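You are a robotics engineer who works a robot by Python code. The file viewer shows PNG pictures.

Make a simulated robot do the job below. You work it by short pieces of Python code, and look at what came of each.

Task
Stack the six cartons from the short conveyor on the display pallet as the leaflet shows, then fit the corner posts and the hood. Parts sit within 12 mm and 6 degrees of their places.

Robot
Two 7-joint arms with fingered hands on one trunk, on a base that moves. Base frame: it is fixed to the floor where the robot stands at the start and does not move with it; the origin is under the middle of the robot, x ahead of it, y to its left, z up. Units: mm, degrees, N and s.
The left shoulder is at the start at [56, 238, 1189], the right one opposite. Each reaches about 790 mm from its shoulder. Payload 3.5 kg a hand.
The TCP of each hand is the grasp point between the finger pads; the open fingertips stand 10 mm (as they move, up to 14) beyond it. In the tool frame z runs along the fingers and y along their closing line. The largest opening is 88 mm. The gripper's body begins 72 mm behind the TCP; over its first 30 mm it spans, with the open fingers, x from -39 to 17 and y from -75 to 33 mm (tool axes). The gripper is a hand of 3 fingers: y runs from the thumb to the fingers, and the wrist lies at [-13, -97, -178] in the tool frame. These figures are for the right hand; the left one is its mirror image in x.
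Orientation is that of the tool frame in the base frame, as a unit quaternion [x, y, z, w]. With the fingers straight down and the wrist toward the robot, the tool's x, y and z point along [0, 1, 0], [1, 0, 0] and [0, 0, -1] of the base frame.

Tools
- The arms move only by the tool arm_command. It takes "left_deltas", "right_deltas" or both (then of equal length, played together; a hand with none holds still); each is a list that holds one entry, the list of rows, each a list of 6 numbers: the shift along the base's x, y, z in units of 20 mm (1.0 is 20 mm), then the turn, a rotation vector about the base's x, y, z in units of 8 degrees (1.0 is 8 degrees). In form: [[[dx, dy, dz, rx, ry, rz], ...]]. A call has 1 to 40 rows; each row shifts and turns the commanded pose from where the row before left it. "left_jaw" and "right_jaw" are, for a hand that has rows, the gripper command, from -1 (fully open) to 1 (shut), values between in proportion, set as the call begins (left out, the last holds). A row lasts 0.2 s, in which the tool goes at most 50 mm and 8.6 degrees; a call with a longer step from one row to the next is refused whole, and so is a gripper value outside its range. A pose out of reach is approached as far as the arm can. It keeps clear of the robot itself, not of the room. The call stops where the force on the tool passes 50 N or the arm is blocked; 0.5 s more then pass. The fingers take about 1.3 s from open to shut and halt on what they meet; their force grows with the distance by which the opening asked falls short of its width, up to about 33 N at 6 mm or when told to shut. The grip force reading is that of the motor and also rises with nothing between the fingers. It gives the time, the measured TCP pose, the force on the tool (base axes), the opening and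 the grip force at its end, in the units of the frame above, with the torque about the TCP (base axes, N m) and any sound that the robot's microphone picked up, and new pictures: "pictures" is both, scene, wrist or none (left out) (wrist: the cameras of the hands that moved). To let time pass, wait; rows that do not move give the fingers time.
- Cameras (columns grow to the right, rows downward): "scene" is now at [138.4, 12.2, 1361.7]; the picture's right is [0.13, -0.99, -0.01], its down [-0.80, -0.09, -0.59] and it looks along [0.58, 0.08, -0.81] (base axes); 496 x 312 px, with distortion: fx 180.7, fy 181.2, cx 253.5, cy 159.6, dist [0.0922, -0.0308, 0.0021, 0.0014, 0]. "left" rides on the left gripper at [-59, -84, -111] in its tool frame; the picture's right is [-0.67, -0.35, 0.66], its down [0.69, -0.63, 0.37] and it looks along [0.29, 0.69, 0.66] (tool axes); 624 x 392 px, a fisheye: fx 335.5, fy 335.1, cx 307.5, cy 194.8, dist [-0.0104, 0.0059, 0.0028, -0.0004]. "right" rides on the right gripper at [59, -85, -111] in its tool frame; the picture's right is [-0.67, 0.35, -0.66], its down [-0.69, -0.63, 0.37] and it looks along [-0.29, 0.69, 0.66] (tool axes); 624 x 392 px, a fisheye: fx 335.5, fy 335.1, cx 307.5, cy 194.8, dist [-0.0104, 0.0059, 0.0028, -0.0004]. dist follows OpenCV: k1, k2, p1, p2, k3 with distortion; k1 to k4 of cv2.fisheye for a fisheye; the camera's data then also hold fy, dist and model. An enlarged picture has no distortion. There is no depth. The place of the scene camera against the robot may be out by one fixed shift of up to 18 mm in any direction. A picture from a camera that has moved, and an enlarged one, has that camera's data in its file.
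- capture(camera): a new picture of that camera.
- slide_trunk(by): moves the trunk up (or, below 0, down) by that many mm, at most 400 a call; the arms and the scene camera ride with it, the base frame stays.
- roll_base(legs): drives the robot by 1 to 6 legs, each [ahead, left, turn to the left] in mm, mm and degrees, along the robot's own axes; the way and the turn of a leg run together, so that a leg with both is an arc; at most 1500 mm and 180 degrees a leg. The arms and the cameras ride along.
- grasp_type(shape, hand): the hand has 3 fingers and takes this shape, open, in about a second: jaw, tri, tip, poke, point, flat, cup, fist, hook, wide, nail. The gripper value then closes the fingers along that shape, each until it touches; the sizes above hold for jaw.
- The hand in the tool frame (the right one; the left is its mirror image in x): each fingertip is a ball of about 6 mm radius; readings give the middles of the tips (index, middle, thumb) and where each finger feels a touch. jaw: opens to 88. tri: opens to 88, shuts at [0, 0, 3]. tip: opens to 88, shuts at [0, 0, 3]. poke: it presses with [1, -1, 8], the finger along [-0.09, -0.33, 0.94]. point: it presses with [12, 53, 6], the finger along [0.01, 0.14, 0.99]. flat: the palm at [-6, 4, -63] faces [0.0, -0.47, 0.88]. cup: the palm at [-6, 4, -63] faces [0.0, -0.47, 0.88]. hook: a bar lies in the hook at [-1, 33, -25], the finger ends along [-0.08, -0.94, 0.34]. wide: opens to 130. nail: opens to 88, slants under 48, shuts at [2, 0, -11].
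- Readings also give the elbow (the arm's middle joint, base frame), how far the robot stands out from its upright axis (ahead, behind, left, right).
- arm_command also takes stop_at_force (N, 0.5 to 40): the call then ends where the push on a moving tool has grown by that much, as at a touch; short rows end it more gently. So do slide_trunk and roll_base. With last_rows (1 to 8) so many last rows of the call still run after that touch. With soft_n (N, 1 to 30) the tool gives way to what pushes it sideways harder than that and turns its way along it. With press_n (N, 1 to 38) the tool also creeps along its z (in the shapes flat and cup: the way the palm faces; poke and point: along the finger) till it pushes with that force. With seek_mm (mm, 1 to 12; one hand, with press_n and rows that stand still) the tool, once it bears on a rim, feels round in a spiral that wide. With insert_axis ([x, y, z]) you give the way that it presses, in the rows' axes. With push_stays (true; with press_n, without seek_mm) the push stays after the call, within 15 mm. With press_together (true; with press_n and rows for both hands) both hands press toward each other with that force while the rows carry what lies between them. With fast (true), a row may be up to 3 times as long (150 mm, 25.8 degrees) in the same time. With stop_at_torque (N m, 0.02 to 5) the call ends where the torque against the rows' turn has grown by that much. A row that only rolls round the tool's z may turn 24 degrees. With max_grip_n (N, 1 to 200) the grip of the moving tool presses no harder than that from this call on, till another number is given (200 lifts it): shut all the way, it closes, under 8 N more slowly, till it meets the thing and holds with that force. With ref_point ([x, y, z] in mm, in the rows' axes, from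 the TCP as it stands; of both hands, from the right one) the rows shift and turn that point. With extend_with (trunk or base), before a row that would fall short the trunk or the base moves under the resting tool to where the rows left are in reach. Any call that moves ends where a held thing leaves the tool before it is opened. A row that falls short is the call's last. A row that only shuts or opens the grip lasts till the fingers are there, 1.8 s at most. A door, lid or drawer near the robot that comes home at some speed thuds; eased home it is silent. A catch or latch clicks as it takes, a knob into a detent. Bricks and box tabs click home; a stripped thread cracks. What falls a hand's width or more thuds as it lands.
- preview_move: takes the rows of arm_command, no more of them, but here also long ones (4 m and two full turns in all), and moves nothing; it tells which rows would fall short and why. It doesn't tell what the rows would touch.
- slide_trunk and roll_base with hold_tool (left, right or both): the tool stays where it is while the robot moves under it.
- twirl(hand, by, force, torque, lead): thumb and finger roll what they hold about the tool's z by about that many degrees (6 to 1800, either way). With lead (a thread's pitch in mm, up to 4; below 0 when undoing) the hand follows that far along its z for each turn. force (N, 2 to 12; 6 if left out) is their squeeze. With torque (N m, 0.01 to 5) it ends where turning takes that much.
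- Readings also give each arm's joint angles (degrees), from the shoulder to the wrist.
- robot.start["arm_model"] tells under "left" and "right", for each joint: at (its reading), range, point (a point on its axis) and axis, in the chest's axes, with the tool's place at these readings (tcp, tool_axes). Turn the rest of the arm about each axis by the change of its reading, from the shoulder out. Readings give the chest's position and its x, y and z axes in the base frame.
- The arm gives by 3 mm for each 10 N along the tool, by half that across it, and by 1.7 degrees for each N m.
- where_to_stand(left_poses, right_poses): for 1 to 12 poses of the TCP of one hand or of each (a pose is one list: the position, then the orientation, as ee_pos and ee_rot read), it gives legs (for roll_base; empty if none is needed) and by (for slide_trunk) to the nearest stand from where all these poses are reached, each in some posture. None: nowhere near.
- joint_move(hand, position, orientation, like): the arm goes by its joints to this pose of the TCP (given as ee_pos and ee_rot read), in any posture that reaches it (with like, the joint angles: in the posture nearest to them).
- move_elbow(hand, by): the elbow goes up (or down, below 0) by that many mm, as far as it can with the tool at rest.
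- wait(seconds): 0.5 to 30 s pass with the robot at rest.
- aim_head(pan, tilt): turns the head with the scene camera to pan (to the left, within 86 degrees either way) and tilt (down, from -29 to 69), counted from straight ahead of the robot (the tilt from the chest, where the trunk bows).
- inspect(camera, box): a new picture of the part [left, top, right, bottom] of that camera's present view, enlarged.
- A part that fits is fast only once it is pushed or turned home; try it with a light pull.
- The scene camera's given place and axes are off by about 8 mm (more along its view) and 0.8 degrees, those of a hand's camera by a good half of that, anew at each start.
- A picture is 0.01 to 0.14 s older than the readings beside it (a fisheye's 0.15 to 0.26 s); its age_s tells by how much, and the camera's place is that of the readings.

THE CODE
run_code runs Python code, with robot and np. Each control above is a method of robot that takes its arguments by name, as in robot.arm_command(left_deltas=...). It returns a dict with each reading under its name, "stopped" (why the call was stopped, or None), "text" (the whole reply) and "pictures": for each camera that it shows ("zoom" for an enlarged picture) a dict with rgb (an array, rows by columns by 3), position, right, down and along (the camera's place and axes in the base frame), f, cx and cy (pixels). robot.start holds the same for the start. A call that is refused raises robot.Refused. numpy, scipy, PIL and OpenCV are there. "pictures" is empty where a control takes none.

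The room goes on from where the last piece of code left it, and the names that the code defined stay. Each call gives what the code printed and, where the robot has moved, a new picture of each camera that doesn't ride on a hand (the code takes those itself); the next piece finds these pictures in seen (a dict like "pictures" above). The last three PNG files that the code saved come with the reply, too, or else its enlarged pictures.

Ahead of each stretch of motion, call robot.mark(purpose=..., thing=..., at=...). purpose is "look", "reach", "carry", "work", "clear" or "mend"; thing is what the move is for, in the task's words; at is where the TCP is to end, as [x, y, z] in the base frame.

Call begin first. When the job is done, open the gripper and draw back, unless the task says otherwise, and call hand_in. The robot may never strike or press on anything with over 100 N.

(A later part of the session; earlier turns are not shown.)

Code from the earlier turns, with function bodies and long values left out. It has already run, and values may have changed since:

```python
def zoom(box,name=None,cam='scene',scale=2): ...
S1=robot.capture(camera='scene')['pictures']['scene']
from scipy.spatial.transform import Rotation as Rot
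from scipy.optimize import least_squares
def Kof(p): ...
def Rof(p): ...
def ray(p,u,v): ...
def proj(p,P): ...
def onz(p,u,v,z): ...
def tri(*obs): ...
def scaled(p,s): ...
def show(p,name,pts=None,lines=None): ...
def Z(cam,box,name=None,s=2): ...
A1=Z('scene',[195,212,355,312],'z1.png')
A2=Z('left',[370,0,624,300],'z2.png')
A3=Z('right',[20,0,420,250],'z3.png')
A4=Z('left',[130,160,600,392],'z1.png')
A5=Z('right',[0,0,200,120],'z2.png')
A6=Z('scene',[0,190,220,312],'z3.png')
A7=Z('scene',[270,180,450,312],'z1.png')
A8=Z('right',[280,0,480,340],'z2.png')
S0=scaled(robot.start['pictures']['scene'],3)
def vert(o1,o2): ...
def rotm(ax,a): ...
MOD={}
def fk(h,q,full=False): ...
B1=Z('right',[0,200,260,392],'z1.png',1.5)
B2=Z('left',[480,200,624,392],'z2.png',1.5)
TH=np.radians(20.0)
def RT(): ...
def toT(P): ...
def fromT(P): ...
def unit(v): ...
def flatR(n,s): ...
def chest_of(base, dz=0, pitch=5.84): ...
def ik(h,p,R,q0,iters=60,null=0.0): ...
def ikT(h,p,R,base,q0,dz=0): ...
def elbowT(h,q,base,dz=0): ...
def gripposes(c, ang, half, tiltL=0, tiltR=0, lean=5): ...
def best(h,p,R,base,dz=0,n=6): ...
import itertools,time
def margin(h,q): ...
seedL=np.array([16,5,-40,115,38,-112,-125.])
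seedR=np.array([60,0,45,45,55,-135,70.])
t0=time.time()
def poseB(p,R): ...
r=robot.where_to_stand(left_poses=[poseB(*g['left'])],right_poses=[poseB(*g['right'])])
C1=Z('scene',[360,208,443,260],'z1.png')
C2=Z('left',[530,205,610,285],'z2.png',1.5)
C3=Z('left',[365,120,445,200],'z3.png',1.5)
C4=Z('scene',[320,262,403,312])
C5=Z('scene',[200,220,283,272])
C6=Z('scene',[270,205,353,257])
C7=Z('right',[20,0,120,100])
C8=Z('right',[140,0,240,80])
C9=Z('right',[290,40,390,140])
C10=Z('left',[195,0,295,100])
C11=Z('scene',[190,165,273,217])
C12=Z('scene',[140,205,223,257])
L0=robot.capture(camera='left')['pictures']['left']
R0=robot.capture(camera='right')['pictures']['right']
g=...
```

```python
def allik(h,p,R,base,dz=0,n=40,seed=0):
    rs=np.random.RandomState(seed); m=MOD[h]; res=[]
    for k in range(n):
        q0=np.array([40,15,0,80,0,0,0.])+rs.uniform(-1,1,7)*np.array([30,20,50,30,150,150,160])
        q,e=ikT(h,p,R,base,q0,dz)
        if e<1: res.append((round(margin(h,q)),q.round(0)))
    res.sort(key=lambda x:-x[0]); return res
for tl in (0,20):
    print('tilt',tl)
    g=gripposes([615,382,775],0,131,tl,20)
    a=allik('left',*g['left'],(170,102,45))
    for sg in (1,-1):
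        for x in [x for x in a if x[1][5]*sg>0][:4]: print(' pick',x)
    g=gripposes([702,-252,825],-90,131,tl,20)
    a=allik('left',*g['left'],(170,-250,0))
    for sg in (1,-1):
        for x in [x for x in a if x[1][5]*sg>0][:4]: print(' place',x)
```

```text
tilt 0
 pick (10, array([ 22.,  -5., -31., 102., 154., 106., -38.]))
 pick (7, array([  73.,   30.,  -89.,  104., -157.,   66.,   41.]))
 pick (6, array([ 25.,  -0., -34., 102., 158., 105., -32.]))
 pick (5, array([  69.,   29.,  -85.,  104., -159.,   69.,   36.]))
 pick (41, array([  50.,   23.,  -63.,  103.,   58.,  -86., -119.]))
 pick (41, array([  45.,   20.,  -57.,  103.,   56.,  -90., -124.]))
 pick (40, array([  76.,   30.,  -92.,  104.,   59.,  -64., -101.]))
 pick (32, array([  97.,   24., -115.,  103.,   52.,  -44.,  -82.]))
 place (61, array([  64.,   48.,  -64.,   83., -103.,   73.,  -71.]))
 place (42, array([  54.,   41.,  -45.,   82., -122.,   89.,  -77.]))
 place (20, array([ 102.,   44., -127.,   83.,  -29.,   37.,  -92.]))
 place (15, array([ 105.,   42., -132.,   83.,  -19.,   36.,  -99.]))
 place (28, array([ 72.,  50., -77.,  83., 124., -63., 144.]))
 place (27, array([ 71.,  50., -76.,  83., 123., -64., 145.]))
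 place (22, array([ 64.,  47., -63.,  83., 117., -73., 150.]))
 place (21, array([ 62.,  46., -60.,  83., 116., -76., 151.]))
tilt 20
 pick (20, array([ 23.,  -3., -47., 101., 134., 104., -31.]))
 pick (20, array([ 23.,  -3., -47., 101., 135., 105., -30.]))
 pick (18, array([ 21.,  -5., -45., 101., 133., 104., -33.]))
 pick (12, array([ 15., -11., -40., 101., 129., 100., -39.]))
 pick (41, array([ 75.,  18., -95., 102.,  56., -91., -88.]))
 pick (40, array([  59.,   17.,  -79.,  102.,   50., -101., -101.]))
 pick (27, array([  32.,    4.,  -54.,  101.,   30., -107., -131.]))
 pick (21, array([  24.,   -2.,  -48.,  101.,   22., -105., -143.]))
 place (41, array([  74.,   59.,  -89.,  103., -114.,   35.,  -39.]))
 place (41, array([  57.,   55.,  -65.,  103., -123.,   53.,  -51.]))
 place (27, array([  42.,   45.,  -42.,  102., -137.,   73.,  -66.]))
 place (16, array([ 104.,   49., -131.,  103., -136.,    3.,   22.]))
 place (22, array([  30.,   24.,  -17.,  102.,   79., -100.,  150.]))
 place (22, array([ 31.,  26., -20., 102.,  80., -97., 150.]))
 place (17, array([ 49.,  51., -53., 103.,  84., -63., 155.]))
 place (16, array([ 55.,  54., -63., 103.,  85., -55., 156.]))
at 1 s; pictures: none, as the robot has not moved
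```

```python
def ikopt(h,p,R,base,q0,dz=0,steps=25):
    # IK, then slide along the self-motion to widen the joint margins
    c,Rc=chest_of(base,dz); pc=Rc.T@(p-c); Rr=Rc.T@R
    q,e=ik(h,pc,Rr,q0)
    if e>1: return q,e
    m=MOD[h]
    def cost(q): d=np.r_[q-m['rng'][:,0],m['rng'][:,1]-q]; d=np.delete(d,3); return (1/d**2).sum()
    st=8.
    for k in range(steps):
        pp,RR,pts,axs=fk(h,q,True); J=np.r_[np.cross(axs,pp-pts).T,200*axs.T]; nv=np.linalg.svd(J)[2][-1]
        ok=False
        for sg in (1,-1):
            q2,e2=ik(h,pc,Rr,q+sg*st*nv,8)
            if e2<1 and cost(q2)<cost(q)-1e-6: q=q2; ok=True; break
        if not ok:
            st/=2
            if st<2: break
    return q,0
t0=time.time()
for u0 in (170,220):
 for hd in (45,55,65,75):
  for v0 in (-50,25,100):
    base=(u0,v0,hd); s=f'{base}'
    br=None
    for tr in (20,35):
        g=gripposes([615,382,775],0,131,0,tr); q,e=ikT('right',*g['right'],base,seedR,-50)
        s+=f' R{tr}:'+(f'el{q[3]:.0f}' if e<1 else f'-{e:.0f}')
    for tl in (30,45,60,75):
        g=gripposes([615,382,775],0,131,tl,20); q,e=ikopt('left',*g['left'],base,[10,0,-20,105,20,-80,140],-50)
        s+=f' | L{tl}:'+(f'{margin("left",q):.0f} J2 {q[1]:.0f} J7 {q[6]:.0f}' if e<1 else f'-{e:.0f}')
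    print(s)
print(time.time()-t0)
```

```text
(170, -50, 45) R20:-58 R35:-35 | L30:3 J2 -19 J7 169 | L45:4 J2 -19 J7 168 | L60:-4 | L75:-24
(170, 25, 45) R20:-18 R35:el22 | L30:-19 | L45:-16 | L60:-23 | L75:-40
(170, 100, 45) R20:el44 R35:el55 | L30:-39 | L45:-37 | L60:-44 | L75:-58
(170, -50, 55) R20:-27 R35:-4 | L30:-3 | L45:3 J2 -20 J7 169 | L60:-9 | L75:-28
(170, 25, 55) R20:el39 R35:el52 | L30:-24 | L45:-20 | L60:-26 | L75:-41
(170, 100, 55) R20:el63 R35:el70 | L30:-42 | L45:-39 | L60:-44 | L75:-57
(170, -50, 65) R20:el24 R35:el46 | L30:-11 | L45:-9 | L60:-16 | L75:-33
(170, 25, 65) R20:el59 R35:el67 | L30:-30 | L45:-26 | L60:-30 | L75:-44
(170, 100, 65) R20:el75 R35:el79 | L30:-46 | L45:-42 | L60:-45 | L75:-57
(170, -50, 75) R20:el50 R35:el61 | L30:-20 | L45:-20 | L60:-27 | L75:-42
(170, 25, 75) R20:el70 R35:el76 | L30:-37 | L45:-34 | L60:-37 | L75:-49
(170, 100, 75) R20:el83 R35:el85 | L30:-52 | L45:-47 | L60:-48 | L75:-58
(220, -50, 45) R20:-32 R35:-9 | L30:6 J2 -17 J7 166 | L45:8 J2 -15 J7 164 | L60:6 J2 -17 J7 166 | L75:-15
(220, 25, 45) R20:el37 R35:el53 | L30:-5 | L45:3 J2 -20 J7 169 | L60:-9 | L75:-31
(220, 100, 45) R20:el65 R35:el72 | L30:-22 | L45:-19 | L60:-29 | L75:-48
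(220, -50, 55) R20:el20 R35:el47 | L30:5 J2 -18 J7 166 | L45:7 J2 -16 J7 165 | L60:5 J2 -18 J7 166 | L75:-15
(220, 25, 55) R20:el60 R35:el70 | L30:-8 | L45:-1 | L60:-8 | L75:-28
(220, 100, 55) R20:el79 R35:el84 | L30:-23 | L45:-18 | L60:-25 | L75:-44
(220, -50, 65) R20:el52 R35:el64 | L30:4 J2 -19 J7 168 | L45:5 J2 -18 J7 166 | L60:4 J2 -19 J7 167 | L75:-16
(220, 25, 65) R20:el74 R35:el81 | L30:-12 | L45:-4 | L60:-8 | L75:-27
(220, 100, 65) R20:el89 R35:el92 | L30:-25 | L45:-17 | L60:-22 | L75:-40
(220, -50, 75) R20:el67 R35:el76 | L30:-3 | L45:3 J2 -19 J7 169 | L60:-2 | L75:-20
(220, 25, 75) R20:el84 R35:el89 | L30:-17 | L45:-9 | L60:-11 | L75:-27
(220, 100, 75) R20:el96 R35:el98 | L30:-28 | L45:-18 | L60:-20 | L75:-36
6.020186901092529
at 1 s; pictures: none, as the robot has not moved
```

```python
robot.mark(purpose='look',thing='floor at the table ends',at=[413,-218,941])
r=robot.aim_head(pan=-45,tilt=35)
S2=scaled(r['pictures']['scene'],2.5); show(S2,'z1.png')
D1=Z('scene',[110,70,290,190]); D2=Z('scene',[150,120,260,190]); D3=Z('scene',[60,100,200,200])
r=robot.aim_head(pan=62,tilt=35)
S3=scaled(r['pictures']['scene'],2.5); show(S3,'z2.png')
```

```text
at 5 s; pictures: scene, z1.png, z2.png
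```

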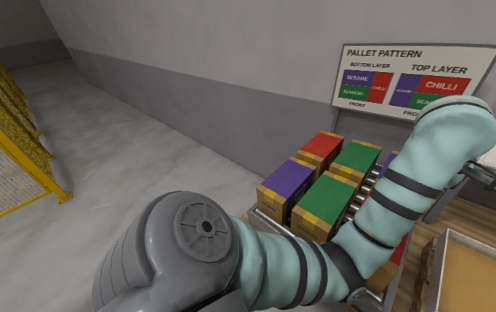

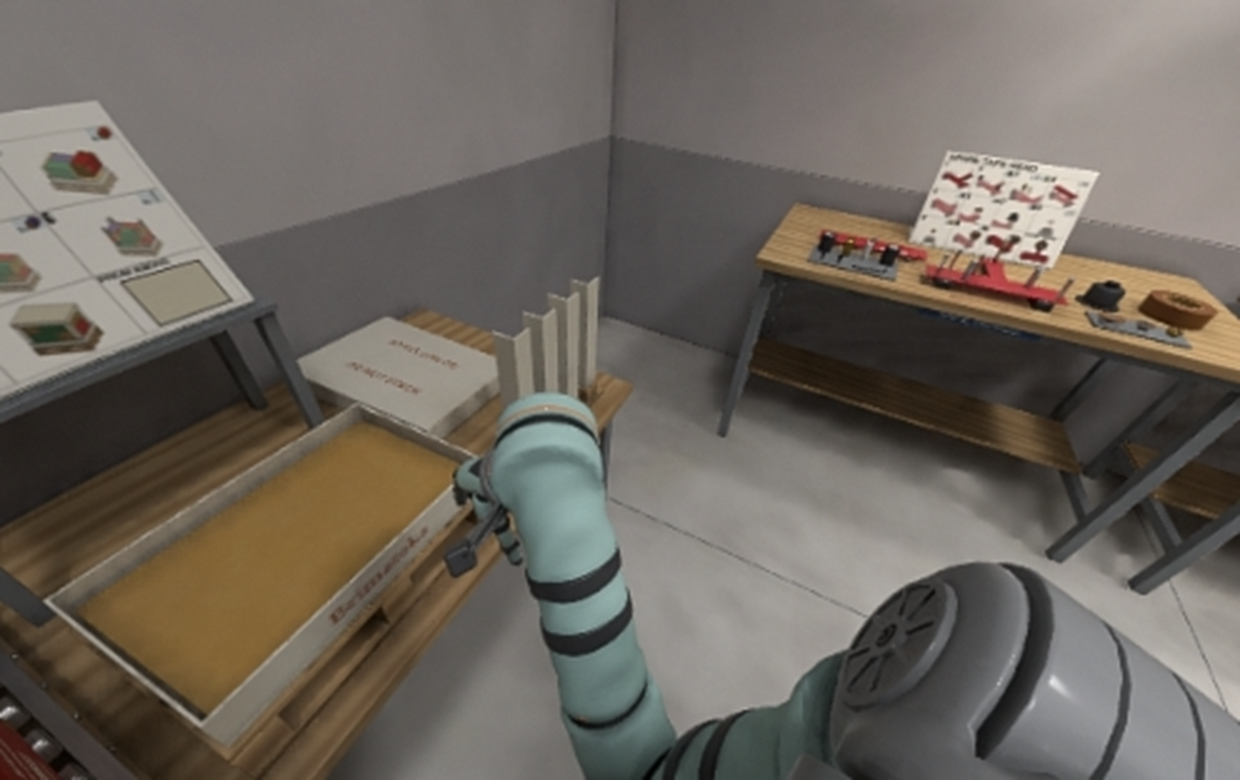

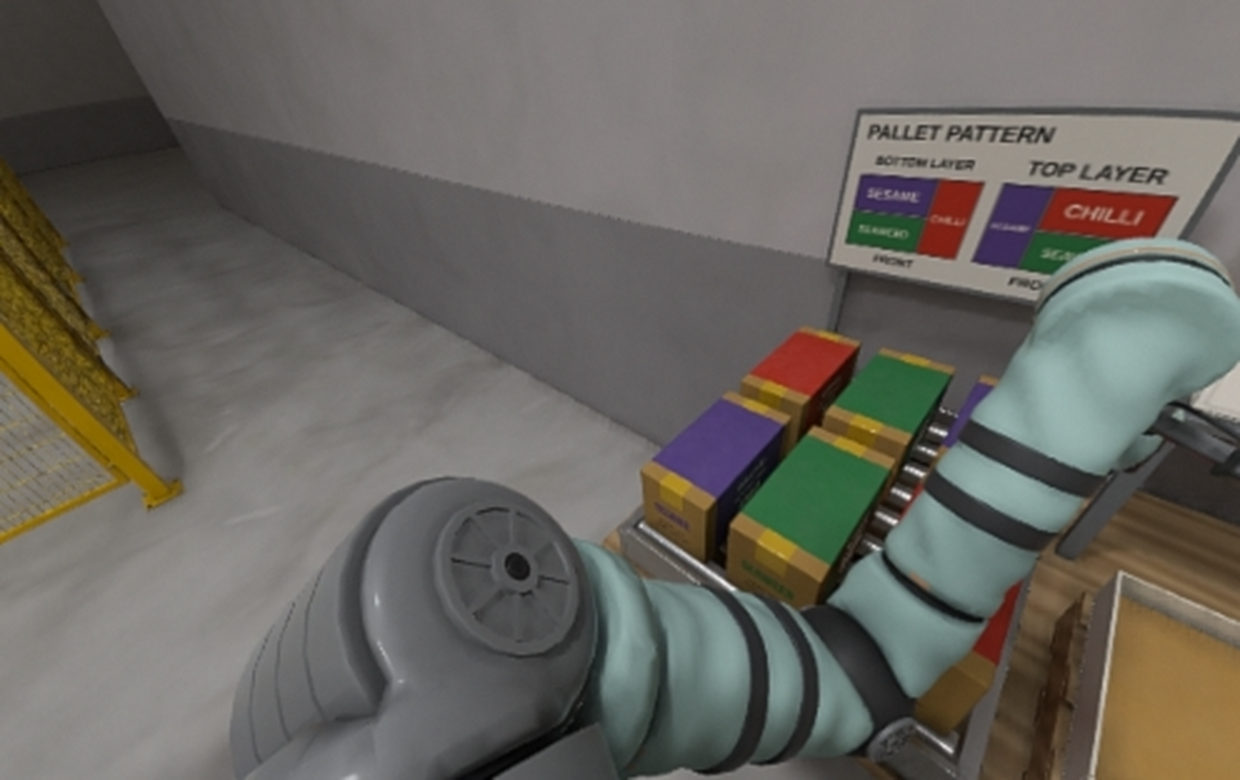

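```python
print('wall foot',[toT(onz(S3,u,v,0)).round(0) for u,v in ((225,208),(440,325),(655,445))])
print('fence',toT(onz(S3,165,497,0)), 'table corner',toT(onz(S3,607,537,630)))
print('room corner R',toT(onz(S2,604,318,0)),'bench foot',toT(onz(S2,722,436,0)),toT(onz(S2,1056,560,0)))
E1=Z('scene',[240,120,400,250],'z1.png')
E2=Z('scene',[320,35,496,150],'z2.png')
for z in (950,1000): print(z,[toT(onz(S3,u,v,z)).round(0) for u,v in ((829,264),(1030,302))])
print(tri((S3,829,264),(S1,69,196.5),(S0,287,148)), tri((S3,860,110),(S1,43,133)))
```

```text
wall foot [array([1322., 8806.,    0.]), array([1234., 3009.,    0.]), array([1195., 1061.,    0.])]
fence [-283.96 2567.72    0.  ] table corner [451.84 517.09 630.  ]
room corner R [ 1225.91 -2337.38     0.  ] bench foot [  269.08 -1673.49     0.  ] [ -942.45 -1653.42     0.  ]
950 [array([1162.,  439.,  950.]), array([1144.,   79.,  950.])]
1000 [array([1044.,  396., 1000.]), array([1029.,   77., 1000.])]
(array([ 756.2,  650.8, 1056.4]), [8.8, 6.6, 7.1]) (array([ 755.1,  653.4, 1282. ]), [7.4, 7.4])
at 5 s; pictures: z1.png, z2.png
```

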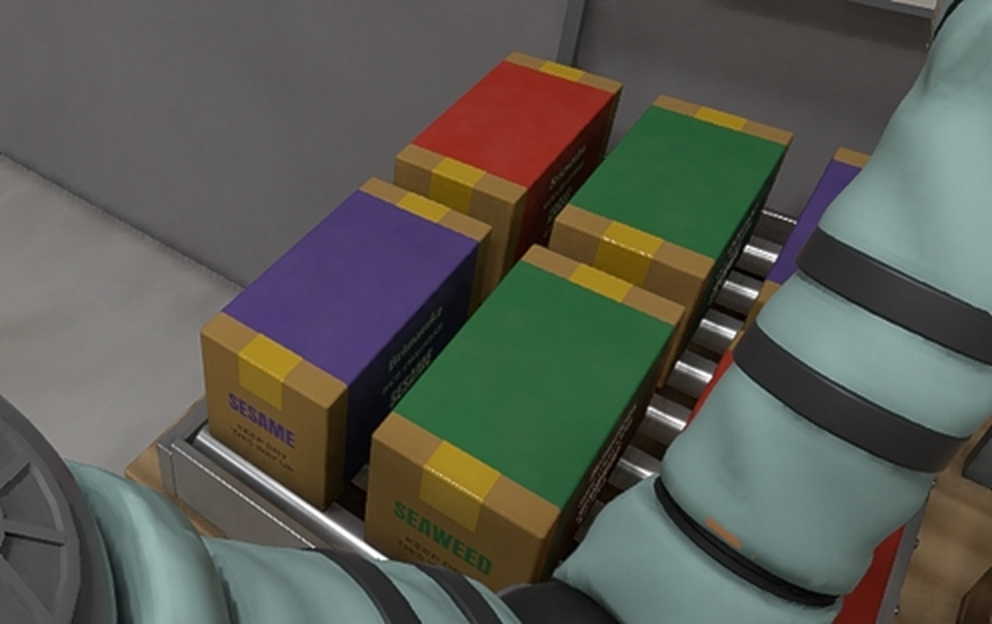

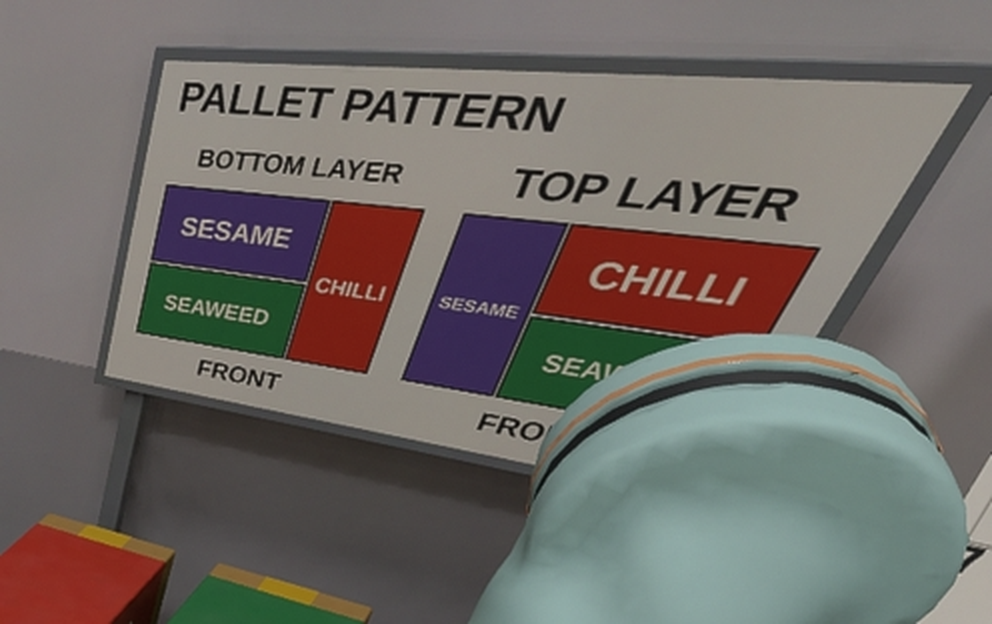

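```python
def tag(cam,*ps,hd=0.):
    for p in ps: p['cam']=cam; p['hd']=hd
tag('scene',A1,A6,A7,S0,S1,S2,S3,E1,E2,C1,C4,C5,C6,C11,C12,D1,D2,D3); tag('left',A2,A4,B2,C2,C3,C10,L0); tag('right',A3,A5,A8,B1,C7,C8,C9,R0)
PAR={}  # name -> [value, prior mean, prior sigma]
def par(n,v,s=1e3): PAR[n]=[float(v),float(v),float(s)]
for c,st,sr in (('scene',5,.5),('left',3,.3),('right',3,.3)):
    for k in 'xyz': par(f'{c}_t{k}',0,st*(1.5 if k=='z' else 1)); par(f'{c}_r{k}',0,sr)
for k in 'xyz': par(f'shift{k}',0,8)
def val(): return {k:v[0] for k,v in PAR.items()}
def corr(p,V=None):
    # camera with fitted mounting error, in the TABLE frame
    V=V or val(); c=p['cam']; R=Rof(p); R=Rot.from_matrix(R).as_matrix()
    pos=np.array(p['position'],float)+R.T@np.array([V[f'{c}_t{k}'] for k in 'xyz'])
    if c=='scene': pos=pos+rotm([0,0,1],np.radians(p['hd']))@np.array([V[f'shift{k}'] for k in 'xyz'])
    R=Rot.from_rotvec(np.radians([V[f'{c}_r{k}'] for k in 'xyz'])).as_matrix()@R
    q=dict(p); q['position']=toT(pos); q['right'],q['down'],q['along']=toT(R); return q
def boxpt(u,v,yaw,lu,lv,z,code):
    a=np.radians(yaw); du=(-.5 if code[0]=='F' else .5)*lu; dv=(.5 if code[1]=='L' else -.5)*lv
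    return np.array([u+du*np.cos(a)-dv*np.sin(a),v+du*np.sin(a)+dv*np.cos(a),z])
par('L',260);par('W',130);par('ztop',828);par('zroll',700)
for n,(u,v) in dict(pur1=(615,382),gr1=(615,212),red1=(615,42),red2=(922,382),gr2=(922,212),pur2=(922,42)).items(): par(n+'u',u);par(n+'v',v);par(n+'a',0,3)
par('tu',636);par('tv',-318);par('ta',0,3);par('tlu',275);par('tlv',405);par('tz',779);par('tzb',716)
def point(name,V):
    if not isinstance(name,str): return np.array(name,float)
    a=name.split('.')
    if a[0]=='tray': return boxpt(V['tu'],V['tv'],V['ta'],V['tlu'],V['tlv'],V['tzb'] if len(a)>2 else V['tz'],a[1])
    if len(a)==1: return np.array([V[name+'_'+k] for k in 'uvz'])
    n=a[0]; zt=V.get(n+'z',V['ztop'])
    return boxpt(V[n+'u'],V[n+'v'],V[n+'a'],V['L'],V['W'],zt-(V['ztop']-V['zroll']) if len(a)>2 else zt,a[1])
def free(n,P):
    for k,x in zip('uvz',P): par(n+'_'+k,x)
OBS=[]
def ob(p,s=1.0,**kw):
    for n,(u,v) in kw.items(): OBS.append((p,n.replace('_','.'),u,v,s))
ob(A1,tray_BL=(113,246),tray_BR=(639,109),tray_FR=(905,431),tray_FR_b=(887,503))
ob(A2,tray_BL=(67,779),tray_BR=(441,162),tray_FL=(716,1030))
ob(A3,tray_BL=(560,178),tray_BR=(1054,622),tray_FL=(214,404),tray_FL_b=(224,530),tray_FR_b=(980,924))
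ob(C3,.7,tray_BL=(293,551),tray_BL_b=(487,728)); ob(C2,.7,tray_FL=(474,474),tray_FL_b=(461,551))
ob(A5,tray_BL=(1000,251),tray_FL=(503,569),tray_FL_b=(518,746),pur2_FR_b=(712,220))
ob(S3,2.5,tray_BL=(1118,571)); ob(S2,2.5,tray_BL=(48,602),tray_BR=(357,404),tray_FL=(204,727))
ob(S0,2.5,tray_BL=(720,350),tray_BR=(972,312),tray_FR=(1070,445),tray_FL=(760,501),pur1_FL=(200,582),pur1_BL=(276,392),red2_FL=(287,370),red2_BL=(330,254))
ob(E1,1.5,pur1_FL=(201,331),pur1_FR=(334,405),pur1_BL=(372,177),pur1_BR=(491,226),pur1_FR_b=(328,508),gr1_FL=(372,436),gr1_FR=(549,533),gr1_BL=(535,243),gr1_BR=(685,308),
   red2_FL=(395,158),red2_FR=(516,205),red2_BL=(514,52),red2_BR=(622,86),gr2_FL=(551,219),gr2_FR=(704,278),gr2_BL=(661,95),gr2_BR=(793,134),pur2_BL=(838,148))
ob(A4,1.5,red1_FR=(942,703),red1_FL=(755,985),red1_BR=(478,420),gr1_BL=(267,768),gr1_FR=(697,1072),pur1_BL=(152,965),pur1_BR=(240,815),red2_FL=(140,897),red2_BL=(86,665),red2_BR=(143,568),gr2_FL=(245,722))
ob(A6,1.5,pur1_BL=(103,514),pur1_BR=(342,452),red2_FL=(148,455),red2_BL=(328,209),gr1_BL=(411,433),red1_BR=(842,324),pur2_BR=(833,119))
free('hBL',[1150,-600,670]);free('hBR',[1150,-880,670]);free('rail',[452,-56,695]);free('palFL',[491,-107,713])
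ob(A2,1.5,hBL=(104,292),hBR=(255,35)); ob(A8,1.5,hBL=(470,263),hBR=(644,430)); ob(A7,1.5,hBL=(117,113),hBR=(282,80))
ob(A4,rail=(1072,700)); ob(A5,rail=(78,750),palFL=(468,750)); ob(C2,palFL=(497,616))
def solve(verbose=True):
    names=list(PAR); x0=np.array([PAR[n][0] for n in names]); mu=np.array([PAR[n][1] for n in names]); sg=np.array([PAR[n][2] for n in names])
    loc=[]
    for p,n,u,v,s in OBS:
        d=Rof(p)@ray(p,u,v)[1]; d/=np.linalg.norm(d); e1=unit(np.cross(d,[0,1,0])); loc.append((d,e1,np.cross(d,e1)))
    def res(x,sc=True):
        V=dict(zip(names,x)); cache={}; r=[]
        for (p,n,u,v,s),(d,e1,e2) in zip(OBS,loc):
            k=(p['cam'],tuple(p['position']),tuple(p['along']))
            if k not in cache: q=corr(p,V); cache[k]=(q['position'],Rof(q))
            o,R=cache[k]; c=R@(point(n,V)-o); r+=[c@e1/(s if sc else 1),c@e2/(s if sc else 1)]
        return np.r_[r,(x-mu)/sg]
    so=least_squares(res,x0,loss='soft_l1',f_scale=2.)
    for n,x in zip(names,so.x): PAR[n][0]=float(x)
    sd=np.sqrt(np.diag(np.linalg.inv(so.jac.T@so.jac))); rr=res(so.x,False)[:2*len(OBS)].reshape(-1,2)
    global SD; SD=dict(zip(names,sd))
    if verbose:
        print('rms',np.sqrt((rr**2).mean()).round(2),'big:',[(OBS[i][0]['cam'],OBS[i][1] if isinstance(OBS[i][1],str) else 'pt',rr[i].round(1).tolist()) for i in range(len(OBS)) if np.linalg.norm(rr[i])>2.5*OBS[i][4]])
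def pp(*pre): print(', '.join(f'{n}={PAR[n][0]:.1f}±{SD[n]:.1f}' for n in PAR if any(n.startswith(x) for x in pre)))
solve(); pp('')
```

```text
rms 1.25 big: [('right', 'tray.BR', [-2.7, 0.3]), ('right', 'hBL', [8.5, 1.2]), ('scene', 'hBL', [-5.1, 0.9])]
scene_tx=4.9±2.0, scene_rx=0.3±0.1, scene_ty=4.1±2.1, scene_ry=-0.4±0.1, scene_tz=23.6±2.1, scene_rz=0.9±0.1, left_tx=1.1±2.7, left_rx=-0.2±0.1, left_ty=-1.4±2.3, left_ry=-0.0±0.2, left_tz=-4.7±3.6, left_rz=0.2±0.1, right_tx=-1.1±2.4, right_rx=0.0±0.2, right_ty=-2.2±2.8, right_ry=0.3±0.2, right_tz=0.4±3.4, right_rz=0.2±0.2, shiftx=-1.9±4.5, shifty=0.8±2.8, shiftz=-7.4±4.7, L=248.6±3.6, W=122.2±1.8, ztop=847.1±5.4, zroll=715.5±6.8, pur1u=605.3±5.0, pur1v=354.4±6.6, pur1a=0.8±0.3, gr1u=606.0±5.0, gr1v=195.2±4.7, gr1a=0.2±0.3, red1u=605.0±4.9, red1v=35.0±3.1, red1a=0.2±0.4, red2u=894.0±8.6, red2v=355.1±6.8, red2a=0.5±0.3, gr2u=895.3±8.6, gr2v=196.2±4.9, gr2a=-0.2±0.4, pur2u=894.6±8.8, pur2v=36.1±3.4, pur2a=0.2±0.5, tu=631.7±5.0, tv=-317.4±3.5, ta=0.1±0.1, tlu=274.8±3.5, tlv=401.1±5.1, tz=785.1±5.6, tzb=725.5±6.2, hBL_u=1136.0±12.9, hBL_v=-611.5±8.3, hBL_z=669.3±8.3, hBR_u=1113.7±12.5, hBR_v=-867.4±11.6, hBR_z=686.1±8.0, rail_u=448.4±3.5, rail_v=-58.9±2.6, rail_z=702.8±6.7, palFL_u=486.7±3.8, palFL_v=-110.2±2.5, palFL_z=722.7±6.5
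at 5 s; pictures: none, as the robot has not moved
```

```python
def downR(yaw,pitch=0,roll=0):
    # fingers down, tool y along table direction yaw; pitch about tool y, roll about tool x
    y=np.array([np.cos(np.radians(yaw)),np.sin(np.radians(yaw)),0]); z=np.array([0,0,-1.])
    return np.c_[np.cross(y,z),y,z]@rotm([0,1,0],np.radians(pitch))@rotm([1,0,0],np.radians(roll))
tasks=dict(p1=([605,355,848],90),l1=([605,355,1000],90),q1=([695,-254,885],0),p2=([605,195,848],90),q2=([568,-254,885],0),h2=([568,-254,960],0),p3=([605,35,848],90),q3=([632,-443,885],90))
for base in ((170,100,40),(150,130,30),(130,130,30),(150,170,20),(120,100,35),(150,60,30),(150,0,20),(150,-100,10)):
    s=str(base)
    for k,(p,yaw) in tasks.items():
        q,e=ikopt('right',np.array(p,float),downR(yaw),base,[30,5,0,100,50,-130,30],steps=10)
        s+=f' | {k}:'+(f'{margin("right",q):.0f} el{q[3]:.0f}' if e<1 else f'-{e:.0f}')
    print(s)
```

```text
(170, 100, 40) | p1:45 el99 | l1:36 el108 | q1:24 el120 | p2:23 el121 | q2:7 el137 | h2:-4 | p3:16 el128 | q3:18 el37
(150, 130, 30) | p1:54 el90 | l1:45 el99 | q1:33 el111 | p2:31 el113 | q2:13 el131 | h2:8 el136 | p3:25 el119 | q3:-8
(130, 130, 30) | p1:58 el86 | l1:49 el95 | q1:37 el107 | p2:35 el109 | q2:16 el128 | h2:11 el133 | p3:30 el114 | q3:-25
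(150, 170, 20) | p1:53 el86 | l1:49 el95 | q1:43 el101 | p2:37 el107 | q2:20 el124 | h2:16 el128 | p3:32 el112 | q3:-47
(120, 100, 35) | p1:60 el84 | l1:51 el93 | q1:34 el110 | p2:36 el108 | q2:13 el131 | h2:8 el136 | p3:29 el115 | q3:-5
(150, 60, 30) | p1:49 el74 | l1:51 el84 | q1:25 el119 | p2:39 el105 | q2:5 el139 | h2:-14 | p3:26 el118 | q3:20 el55
(150, 0, 20) | p1:14 el19 | l1:28 el46 | q1:26 el118 | p2:52 el84 | q2:-4 | h2:-16 | p3:38 el106 | q3:25 el71
(150, -100, 10) | p1:-97 | l1:-97 | q1:33 el111 | p2:15 el31 | q2:8 el136 | h2:-5 | p3:48 el82 | q3:34 el85
at 5 s; pictures: none, as the robot has not moved
```

```python
from scipy.spatial.transform import Slerp
ST8={}
def upd(r):
    for k,v in r.items():
        if k not in ('pictures','text'): ST8[k]=v
    return r
upd(r)
def pose(h): return toT(ST8[h+'_ee_pos']), RT().T@Rot.from_quat(ST8[h+'_ee_rot']).as_matrix()
def basepose():
    x,y,hd=ST8['robot x, y, heading']; p=toT([x,y,0]); return p[0],p[1],hd-np.degrees(TH)
def yawof(R): return np.degrees(np.arctan2(R[1,1],R[0,1]))
def rep(h=None,r=None):
    if r is not None and r.get('stopped'): print('STOPPED:',r['stopped'])
    for hh in ([h] if h else ['left','right']):
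        p,R=pose(hh); print(f"t={ST8['time_s']} {hh} p={p.round(1)} yaw={yawof(R):.1f} z={R[:,2].round(3)} F={toT(ST8[hh+'_ft_force']).round(1)} T={toT(ST8[hh+'_ft_torque']).round(2)} open={ST8[hh+'_opening']} grip={ST8[hh+'_grip_force']} q={np.round(ST8[hh+'_joint angles'])} elbow={toT(ST8[hh+'_elbow']).round(0)}")
    if r is not None:
        known=('time_s','left_','right_','trunk','robot x','stands','chest','head')
        for l in r['text'].split('\n'):
            if not l.startswith(known) or 'touch' in l or 'feel' in l: print('  >',l)
def leg_to(cur,tgt):
    th=np.radians(tgt[2]-cur[2]); a=np.radians(cur[2]); d=np.array(tgt[:2],float)-np.array(cur[:2],float)
    d=np.array([[np.cos(a),np.sin(a)],[-np.sin(a),np.cos(a)]])@d
    if abs(th)>1e-4: s=np.sin(th)/th; c=(1-np.cos(th))/th; d=np.linalg.solve(np.array([[s,-c],[c,s]]),d)
    return [float(d[0]),float(d[1]),float(np.degrees(th))]
def drive(*tg,**kw):
    cur=basepose(); legs=[]
    for t in tg: legs.append(leg_to(cur,t)); cur=t
    r=upd(robot.roll_base(legs=legs,**kw)); print('base',np.round(basepose(),1),r['stopped']); return r
def mark(purpose,thing,at): robot.mark(purpose=purpose,thing=thing,at=[float(x) for x in fromT(at)])
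_Z=Z
def Z(cam,box,name=None,s=2):
    p=_Z(cam,box,name,s); tag(cam,p,hd=ST8['robot x, y, heading'][2]); p['stand']=STAND; return p
def cap(cam,name=None,s=2):
    p=scaled(robot.capture(camera=cam)['pictures'][cam],s); tag(cam,p,hd=ST8['robot x, y, heading'][2]); p['stand']=STAND
    if name: show(p,name)
    return p
STAND=1
mark('reach','sesame carton',[605,355,848])
r=drive((130,150,22))
r=upd(robot.aim_head(pan=-15,tilt=52))
r=upd(robot.grasp_type(shape='wide',hand='right')); print(r['text'])
F0=cap('scene','z1.png',2.5); F1=cap('right','z2.png'); F2=cap('left','z3.png')
```

```text
base [130.5 147.9  21.6] None
time_s: 10.8
left_ee_pos: [348.5, 690.3, 1040.9]
left_ee_rot: [0.408, 0.913, -0.001, -0.001]
left_ft_force: [0.2, 0.2, 0.1]
left_ft_torque: [0.02, -0.04, -0.01]
left_opening: 87.6
left_grip_force: 0.0
left_shape: jaw
left_fingertips: [[-5.7, 49.0, 1.8], [8.9, 50.5, 2.5], [-0.9, -49.5, 0.6]]
left_joint angles: [51.2, -3.1, 14.4, 108.4, 50.9, -148.7, 56.7]
left_elbow: [151.6, 512.0, 987.4]
right_ee_pos: [526.6, 298.1, 940.7]
right_ee_rot: [0.409, 0.913, 0.0, 0.001]
right_ft_force: [-0.2, 0.3, 1.0]
right_ft_torque: [0.02, 0.02, -0.02]
right_opening: 123.2
right_grip_force: 0.1
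right_shape: wide
right_fingertips: [[4.9, 69.7, -10.6], [-9.3, 70.6, -10.4], [-0.3, -69.7, -12.2]]
right_joint angles: [19.2, -8.0, 7.6, 135.7, 47.9, -142.0, 47.3]
right_elbow: [302.0, 131.2, 898.5]
trunk travel left (down, up): [-262.0, 193.0]
robot x, y, heading: [72.0, 183.5, 41.6]
stands out: [607.0, 264.0, 309.0, 306.0]
chest position: [74.3, 186.5, 1185.5]
chest axes: [[0.7412, 0.6635, -0.1018], [-0.667, 0.7451, 0.0001], [0.0759, 0.0679, 0.9948]]
head pan, tilt: [-15.0, 51.9]
at 11 s; pictures: scene, z1.png, z2.png, z3.png
```

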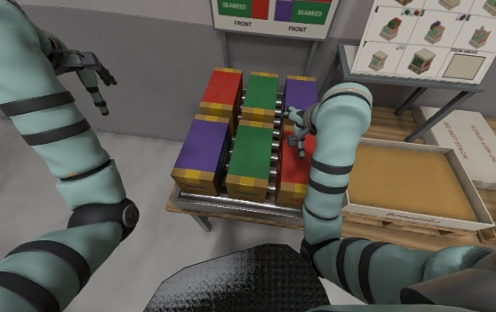

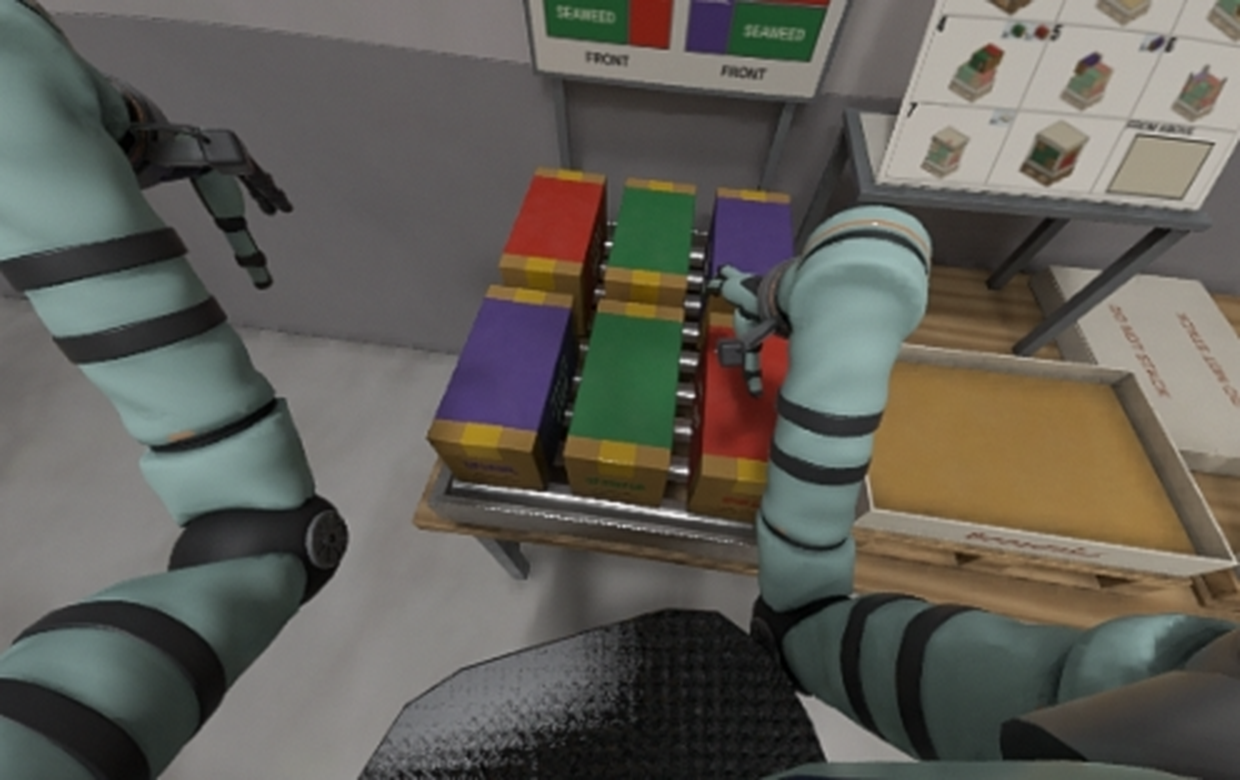

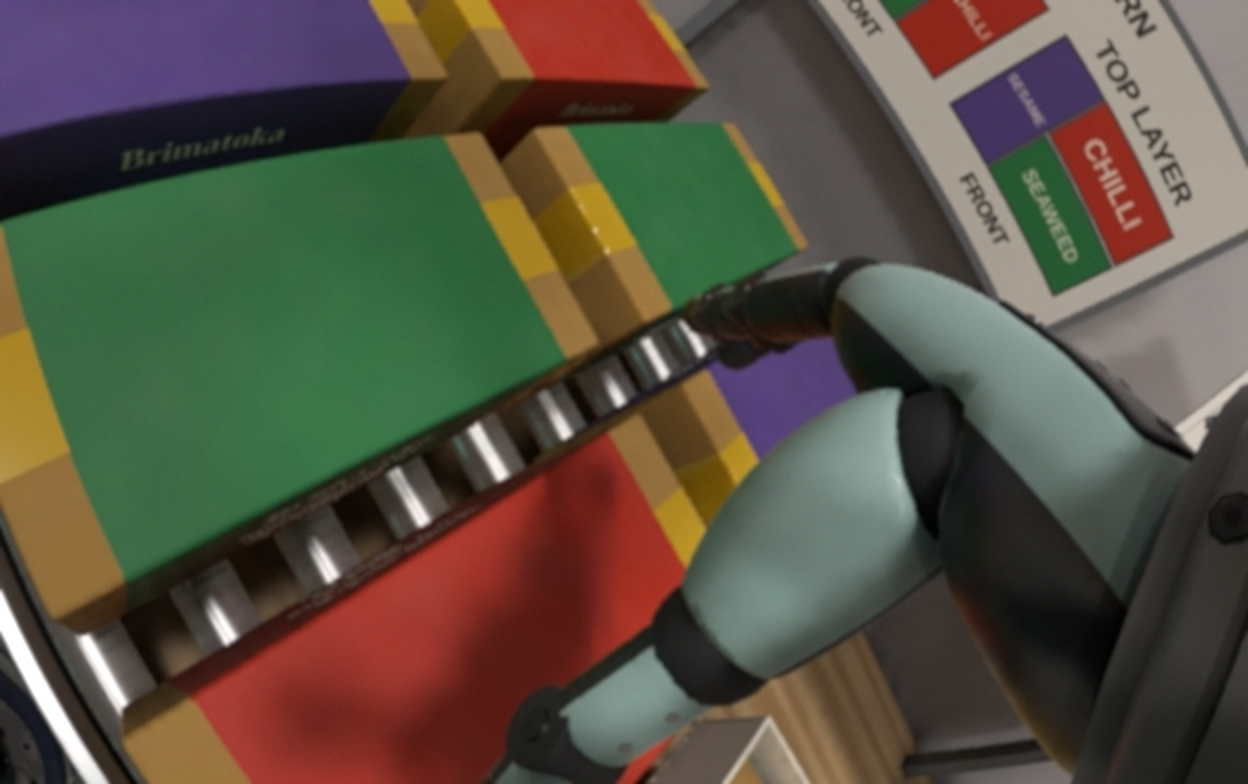

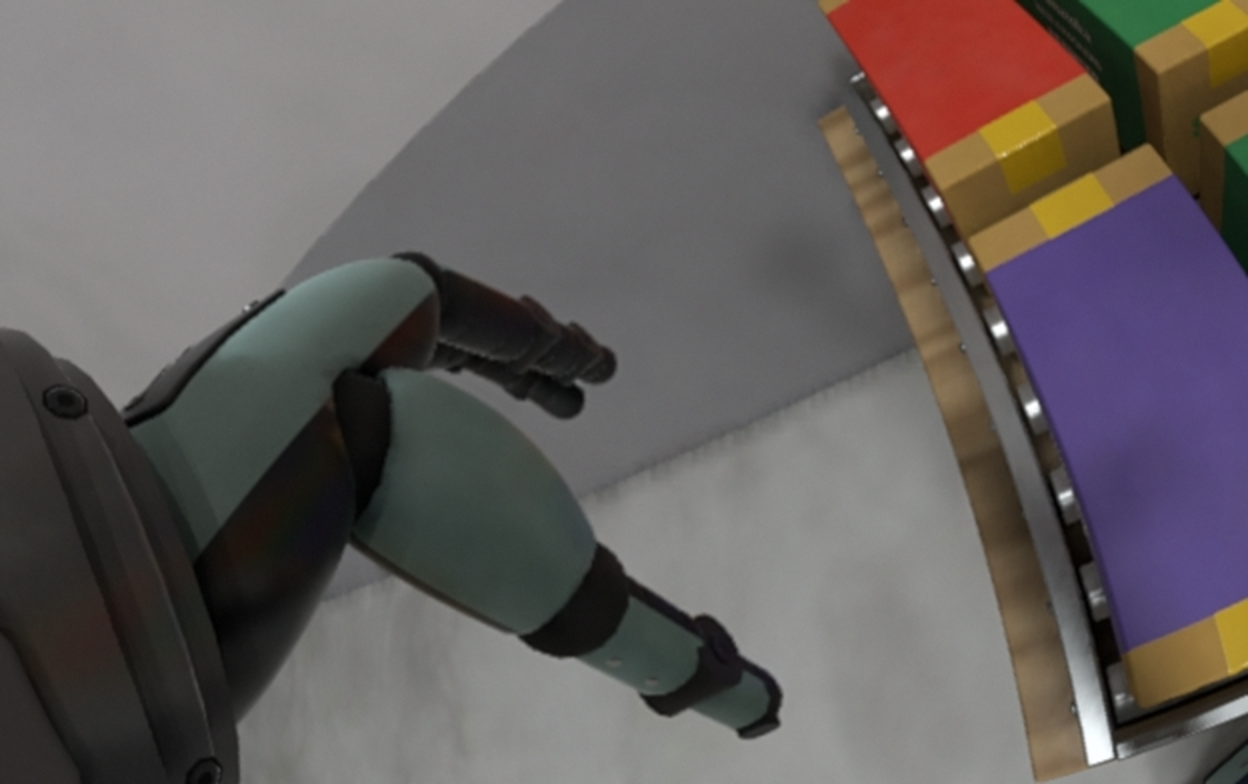

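```python
G1=Z('scene',[160,105,300,210],'z1.png')
G2=Z('scene',[335,128,496,235],'z2.png')
G3=Z('scene',[190,60,330,135],'z3.png')
```

```text
at 11 s; pictures: z1.png, z2.png, z3.png
```

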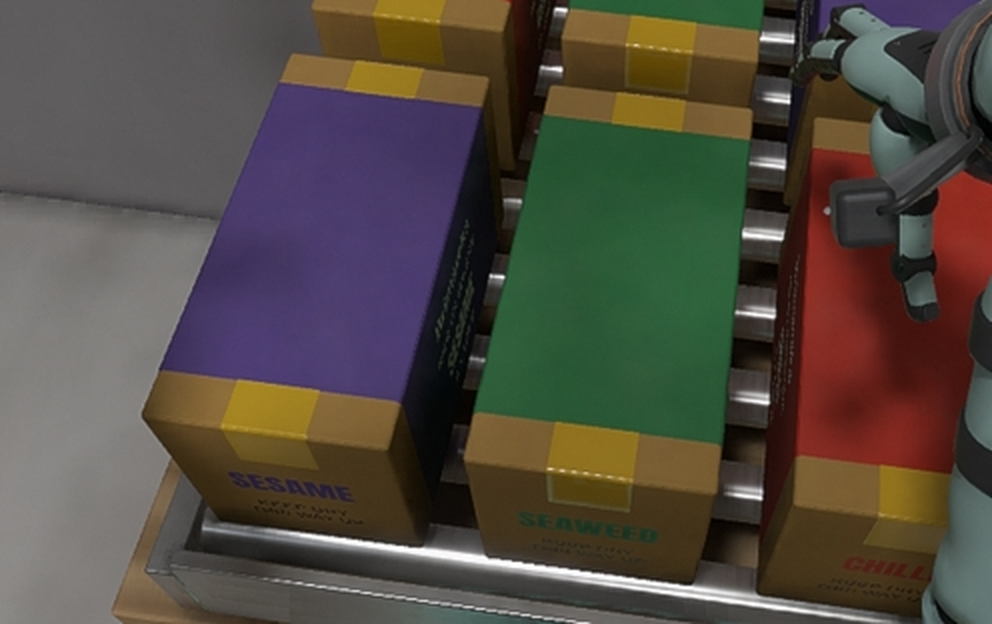

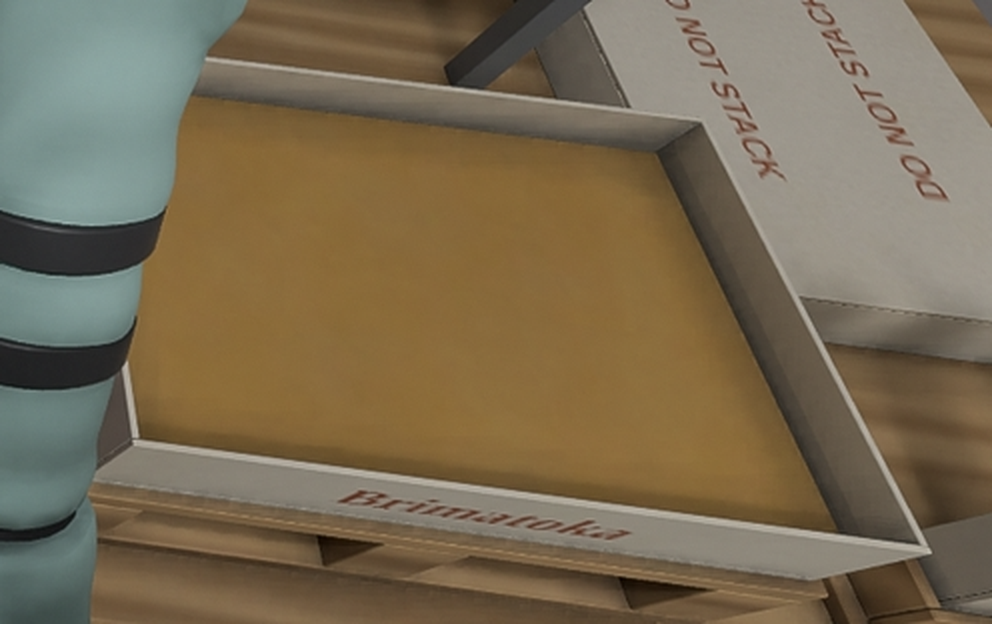

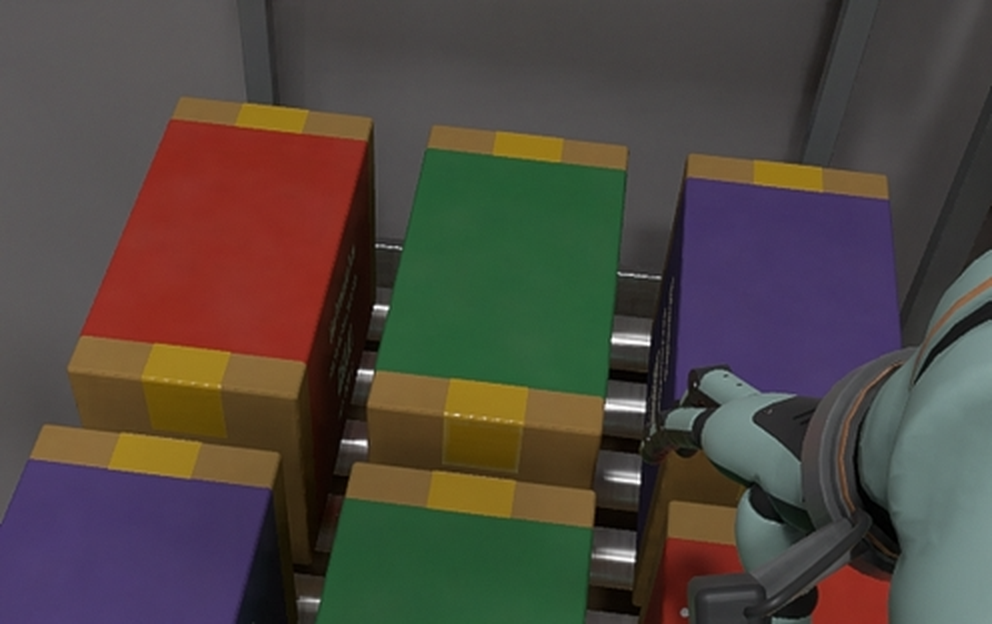

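```python
par('Ll',205); par('Wl',123)
_point=point
def point(name,V):
    if isinstance(name,str) and name.endswith('.l'):
        a=name.split('.'); n=a[0]
        return boxpt(V[n+'u'],V[n+'v'],V[n+'a'],V['Ll'],V['Wl'],V.get(n+'z',V['ztop']),a[1])
    return _point(name,V)
_corr=corr
SB={}
def newstand(s):
    SB[s]=np.array([basepose()[0],basepose()[1],0]); par(f's{s}u',0,2); par(f's{s}v',0,2); par(f's{s}a',0,.2)
def corr(p,V=None):
    V=V or val(); q=_corr(p,V); s=p.get('stand',0)
    if s in SB:
        Rz=rotm([0,0,1],np.radians(V[f's{s}a'])); q['position']=SB[s]+Rz@(q['position']-SB[s])+np.array([V[f's{s}u'],V[f's{s}v'],0])
        for k in ('right','down','along'): q[k]=Rz@q[k]
    return q
newstand(1)
ob(G1,1.,pur1_FL=(142,414),pur1_FR=(391,448),pur1_BL=(291,54),pur1_BR=(489,76),gr1_FL=(465,458),gr1_FR=(717,493),gr1_BL=(550,85),gr1_BR=(752,109),red1_BL=(815,118),red1_FL=(789,503),
   gr1_FL_b=(487,556),gr1_FR_b=(694,584),pur1_FR_b=(424,547),red1_FL_b=(758,593))
ob(G1,.6,pur1_FL_l=(161,370),pur1_FR_l=(403,402),pur1_BL_l=(279,83),pur1_BR_l=(481,107),gr1_FL_l=(475,412),gr1_FR_l=(721,444),gr1_BL_l=(543,114),gr1_BR_l=(749,139),red1_BL_l=(812,147),red1_FL_l=(796,456))
ob(G2,1.,tray_FL=(134,441),tray_FR=(931,552),tray_BR=(702,120),tray_FR_b=(810,581))
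ob(G3,.7,red2_BL_l=(171,119),red2_BR_l=(368,141),red2_FL_l=(82,335),red2_FR_l=(305,362),gr2_BL_l=(427,148),gr2_BR_l=(626,170),gr2_FL_l=(377,371),gr2_FR_l=(604,398),pur2_BL_l=(686,177),pur2_BR_l=(889,199))
ob(G3,1.,red2_BL=(180,97),red2_BR=(373,118),gr2_BL=(433,126),gr2_BR=(628,146),pur2_BL=(689,154),pur2_BR=(887,176))
ob(F1,.7,gr1_BL_l=(446,136),gr1_BR_l=(566,359),gr1_FR_l=(125,582),red1_FL_l=(190,692),red1_BL_l=(608,435),gr2_FL_l=(569,126),gr2_FR_l=(675,311),gr2_BL_l=(723,124),gr2_BR_l=(797,249),pur1_BR_l=(410,80),red2_FR_l=(534,80),red2_BR_l=(696,87))
ob(F1,1.5,tray_BL=(768,716),gr1_FR=(53,622),red1_FL=(123,737))
ob(F2,.7,pur1_BL_l=(986,273),pur1_BR_l=(1173,175),pur1_FL_l=(1126,653),red2_FL_l=(925,160),red2_FR_l=(1086,73),red2_BL_l=(828,14),gr2_FL_l=(1136,47))
ob(F2,1.,pur1_BL=(968,239),pur1_BR=(1148,144),pur1_FL=(1141,711))
ob(A4,.7,red1_FR_l=(850,655),red1_FL_l=(688,912),red1_BR_l=(503,437),gr1_FR_l=(638,994),gr1_BL_l=(281,800),gr1_BR_l=(377,642),pur1_BL_l=(161,1000),pur1_BR_l=(254,847),pur2_FR_l=(418,385),red2_FR_l=(213,735),red2_FL_l=(131,864))
OBS[:]=[o for o in OBS if not (o[1]=='hBL' and o[0]['cam']=='right')]
solve(); pp('')
```

```text
rms 1.39 big: [('right', 'tray.BR', [-1.8, 2.5]), ('scene', 'tray.BL', [-6.8, -3.3]), ('scene', 'tray.BR', [-7.9, -2.4]), ('scene', 'tray.FL', [-6.1, -3.0]), ('scene', 'gr2.FL', [-4.5, 0.2]), ('right', 'gr1.BL.l', [1.7, -0.5]), ('right', 'gr2.FL.l', [2.0, -1.4]), ('right', 'gr2.BR.l', [-1.5, -1.9]), ('left', 'pur1.FL.l', [-1.4, 1.5]), ('left', 'red2.FR.l', [2.3, 0.4])]
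scene_tx=-3.0±1.0, scene_rx=0.3±0.1, scene_ty=2.8±1.1, scene_ry=-0.0±0.1, scene_tz=24.1±1.2, scene_rz=1.3±0.0, left_tx=-2.4±2.4, left_rx=0.3±0.1, left_ty=2.2±2.2, left_ry=0.3±0.1, left_tz=-4.5±3.4, left_rz=0.6±0.1, right_tx=-2.7±2.3, right_rx=-0.2±0.1, right_ty=-0.8±2.0, right_ry=0.4±0.1, right_tz=0.5±3.3, right_rz=0.4±0.1, shiftx=-7.3±2.2, shifty=-0.6±2.2, shiftz=-3.3±3.4, L=256.4±1.8, W=125.8±0.9, ztop=838.9±3.7, zroll=702.8±4.5, pur1u=606.3±3.9, pur1v=373.3±3.3, pur1a=1.1±0.1, gr1u=608.9±3.9, gr1v=209.4±2.6, gr1a=0.9±0.1, red1u=610.7±3.9, red1v=45.6±2.1, red1a=0.7±0.1, red2u=905.9±5.7, red2v=377.7±3.5, red2a=0.9±0.1, gr2u=908.7±5.7, gr2v=213.3±2.7, gr2a=1.0±0.2, pur2u=911.1±5.7, pur2v=49.7±2.3, pur2a=0.7±0.2, tu=639.6±4.1, tv=-315.2±2.9, ta=0.7±0.1, tlu=280.5±2.0, tlv=408.8±2.9, tz=778.5±4.0, tzb=717.2±4.4, hBL_u=1145.1±11.4, hBL_v=-597.8±7.4, hBL_z=669.5±8.0, hBR_u=1147.4±9.2, hBR_v=-882.0±7.9, hBR_z=670.8±5.8, rail_u=449.4±3.2, rail_v=-53.9±2.2, rail_z=695.1±4.8, palFL_u=489.0±3.4, palFL_v=-105.7±2.3, palFL_z=714.9±4.7, Ll=205.2±1.4, Wl=125.5±0.9, s1u=-3.7±1.7, s1v=-1.9±2.1, s1a=0.2±0.1
at 11 s; pictures: none, as the robot has not moved
```

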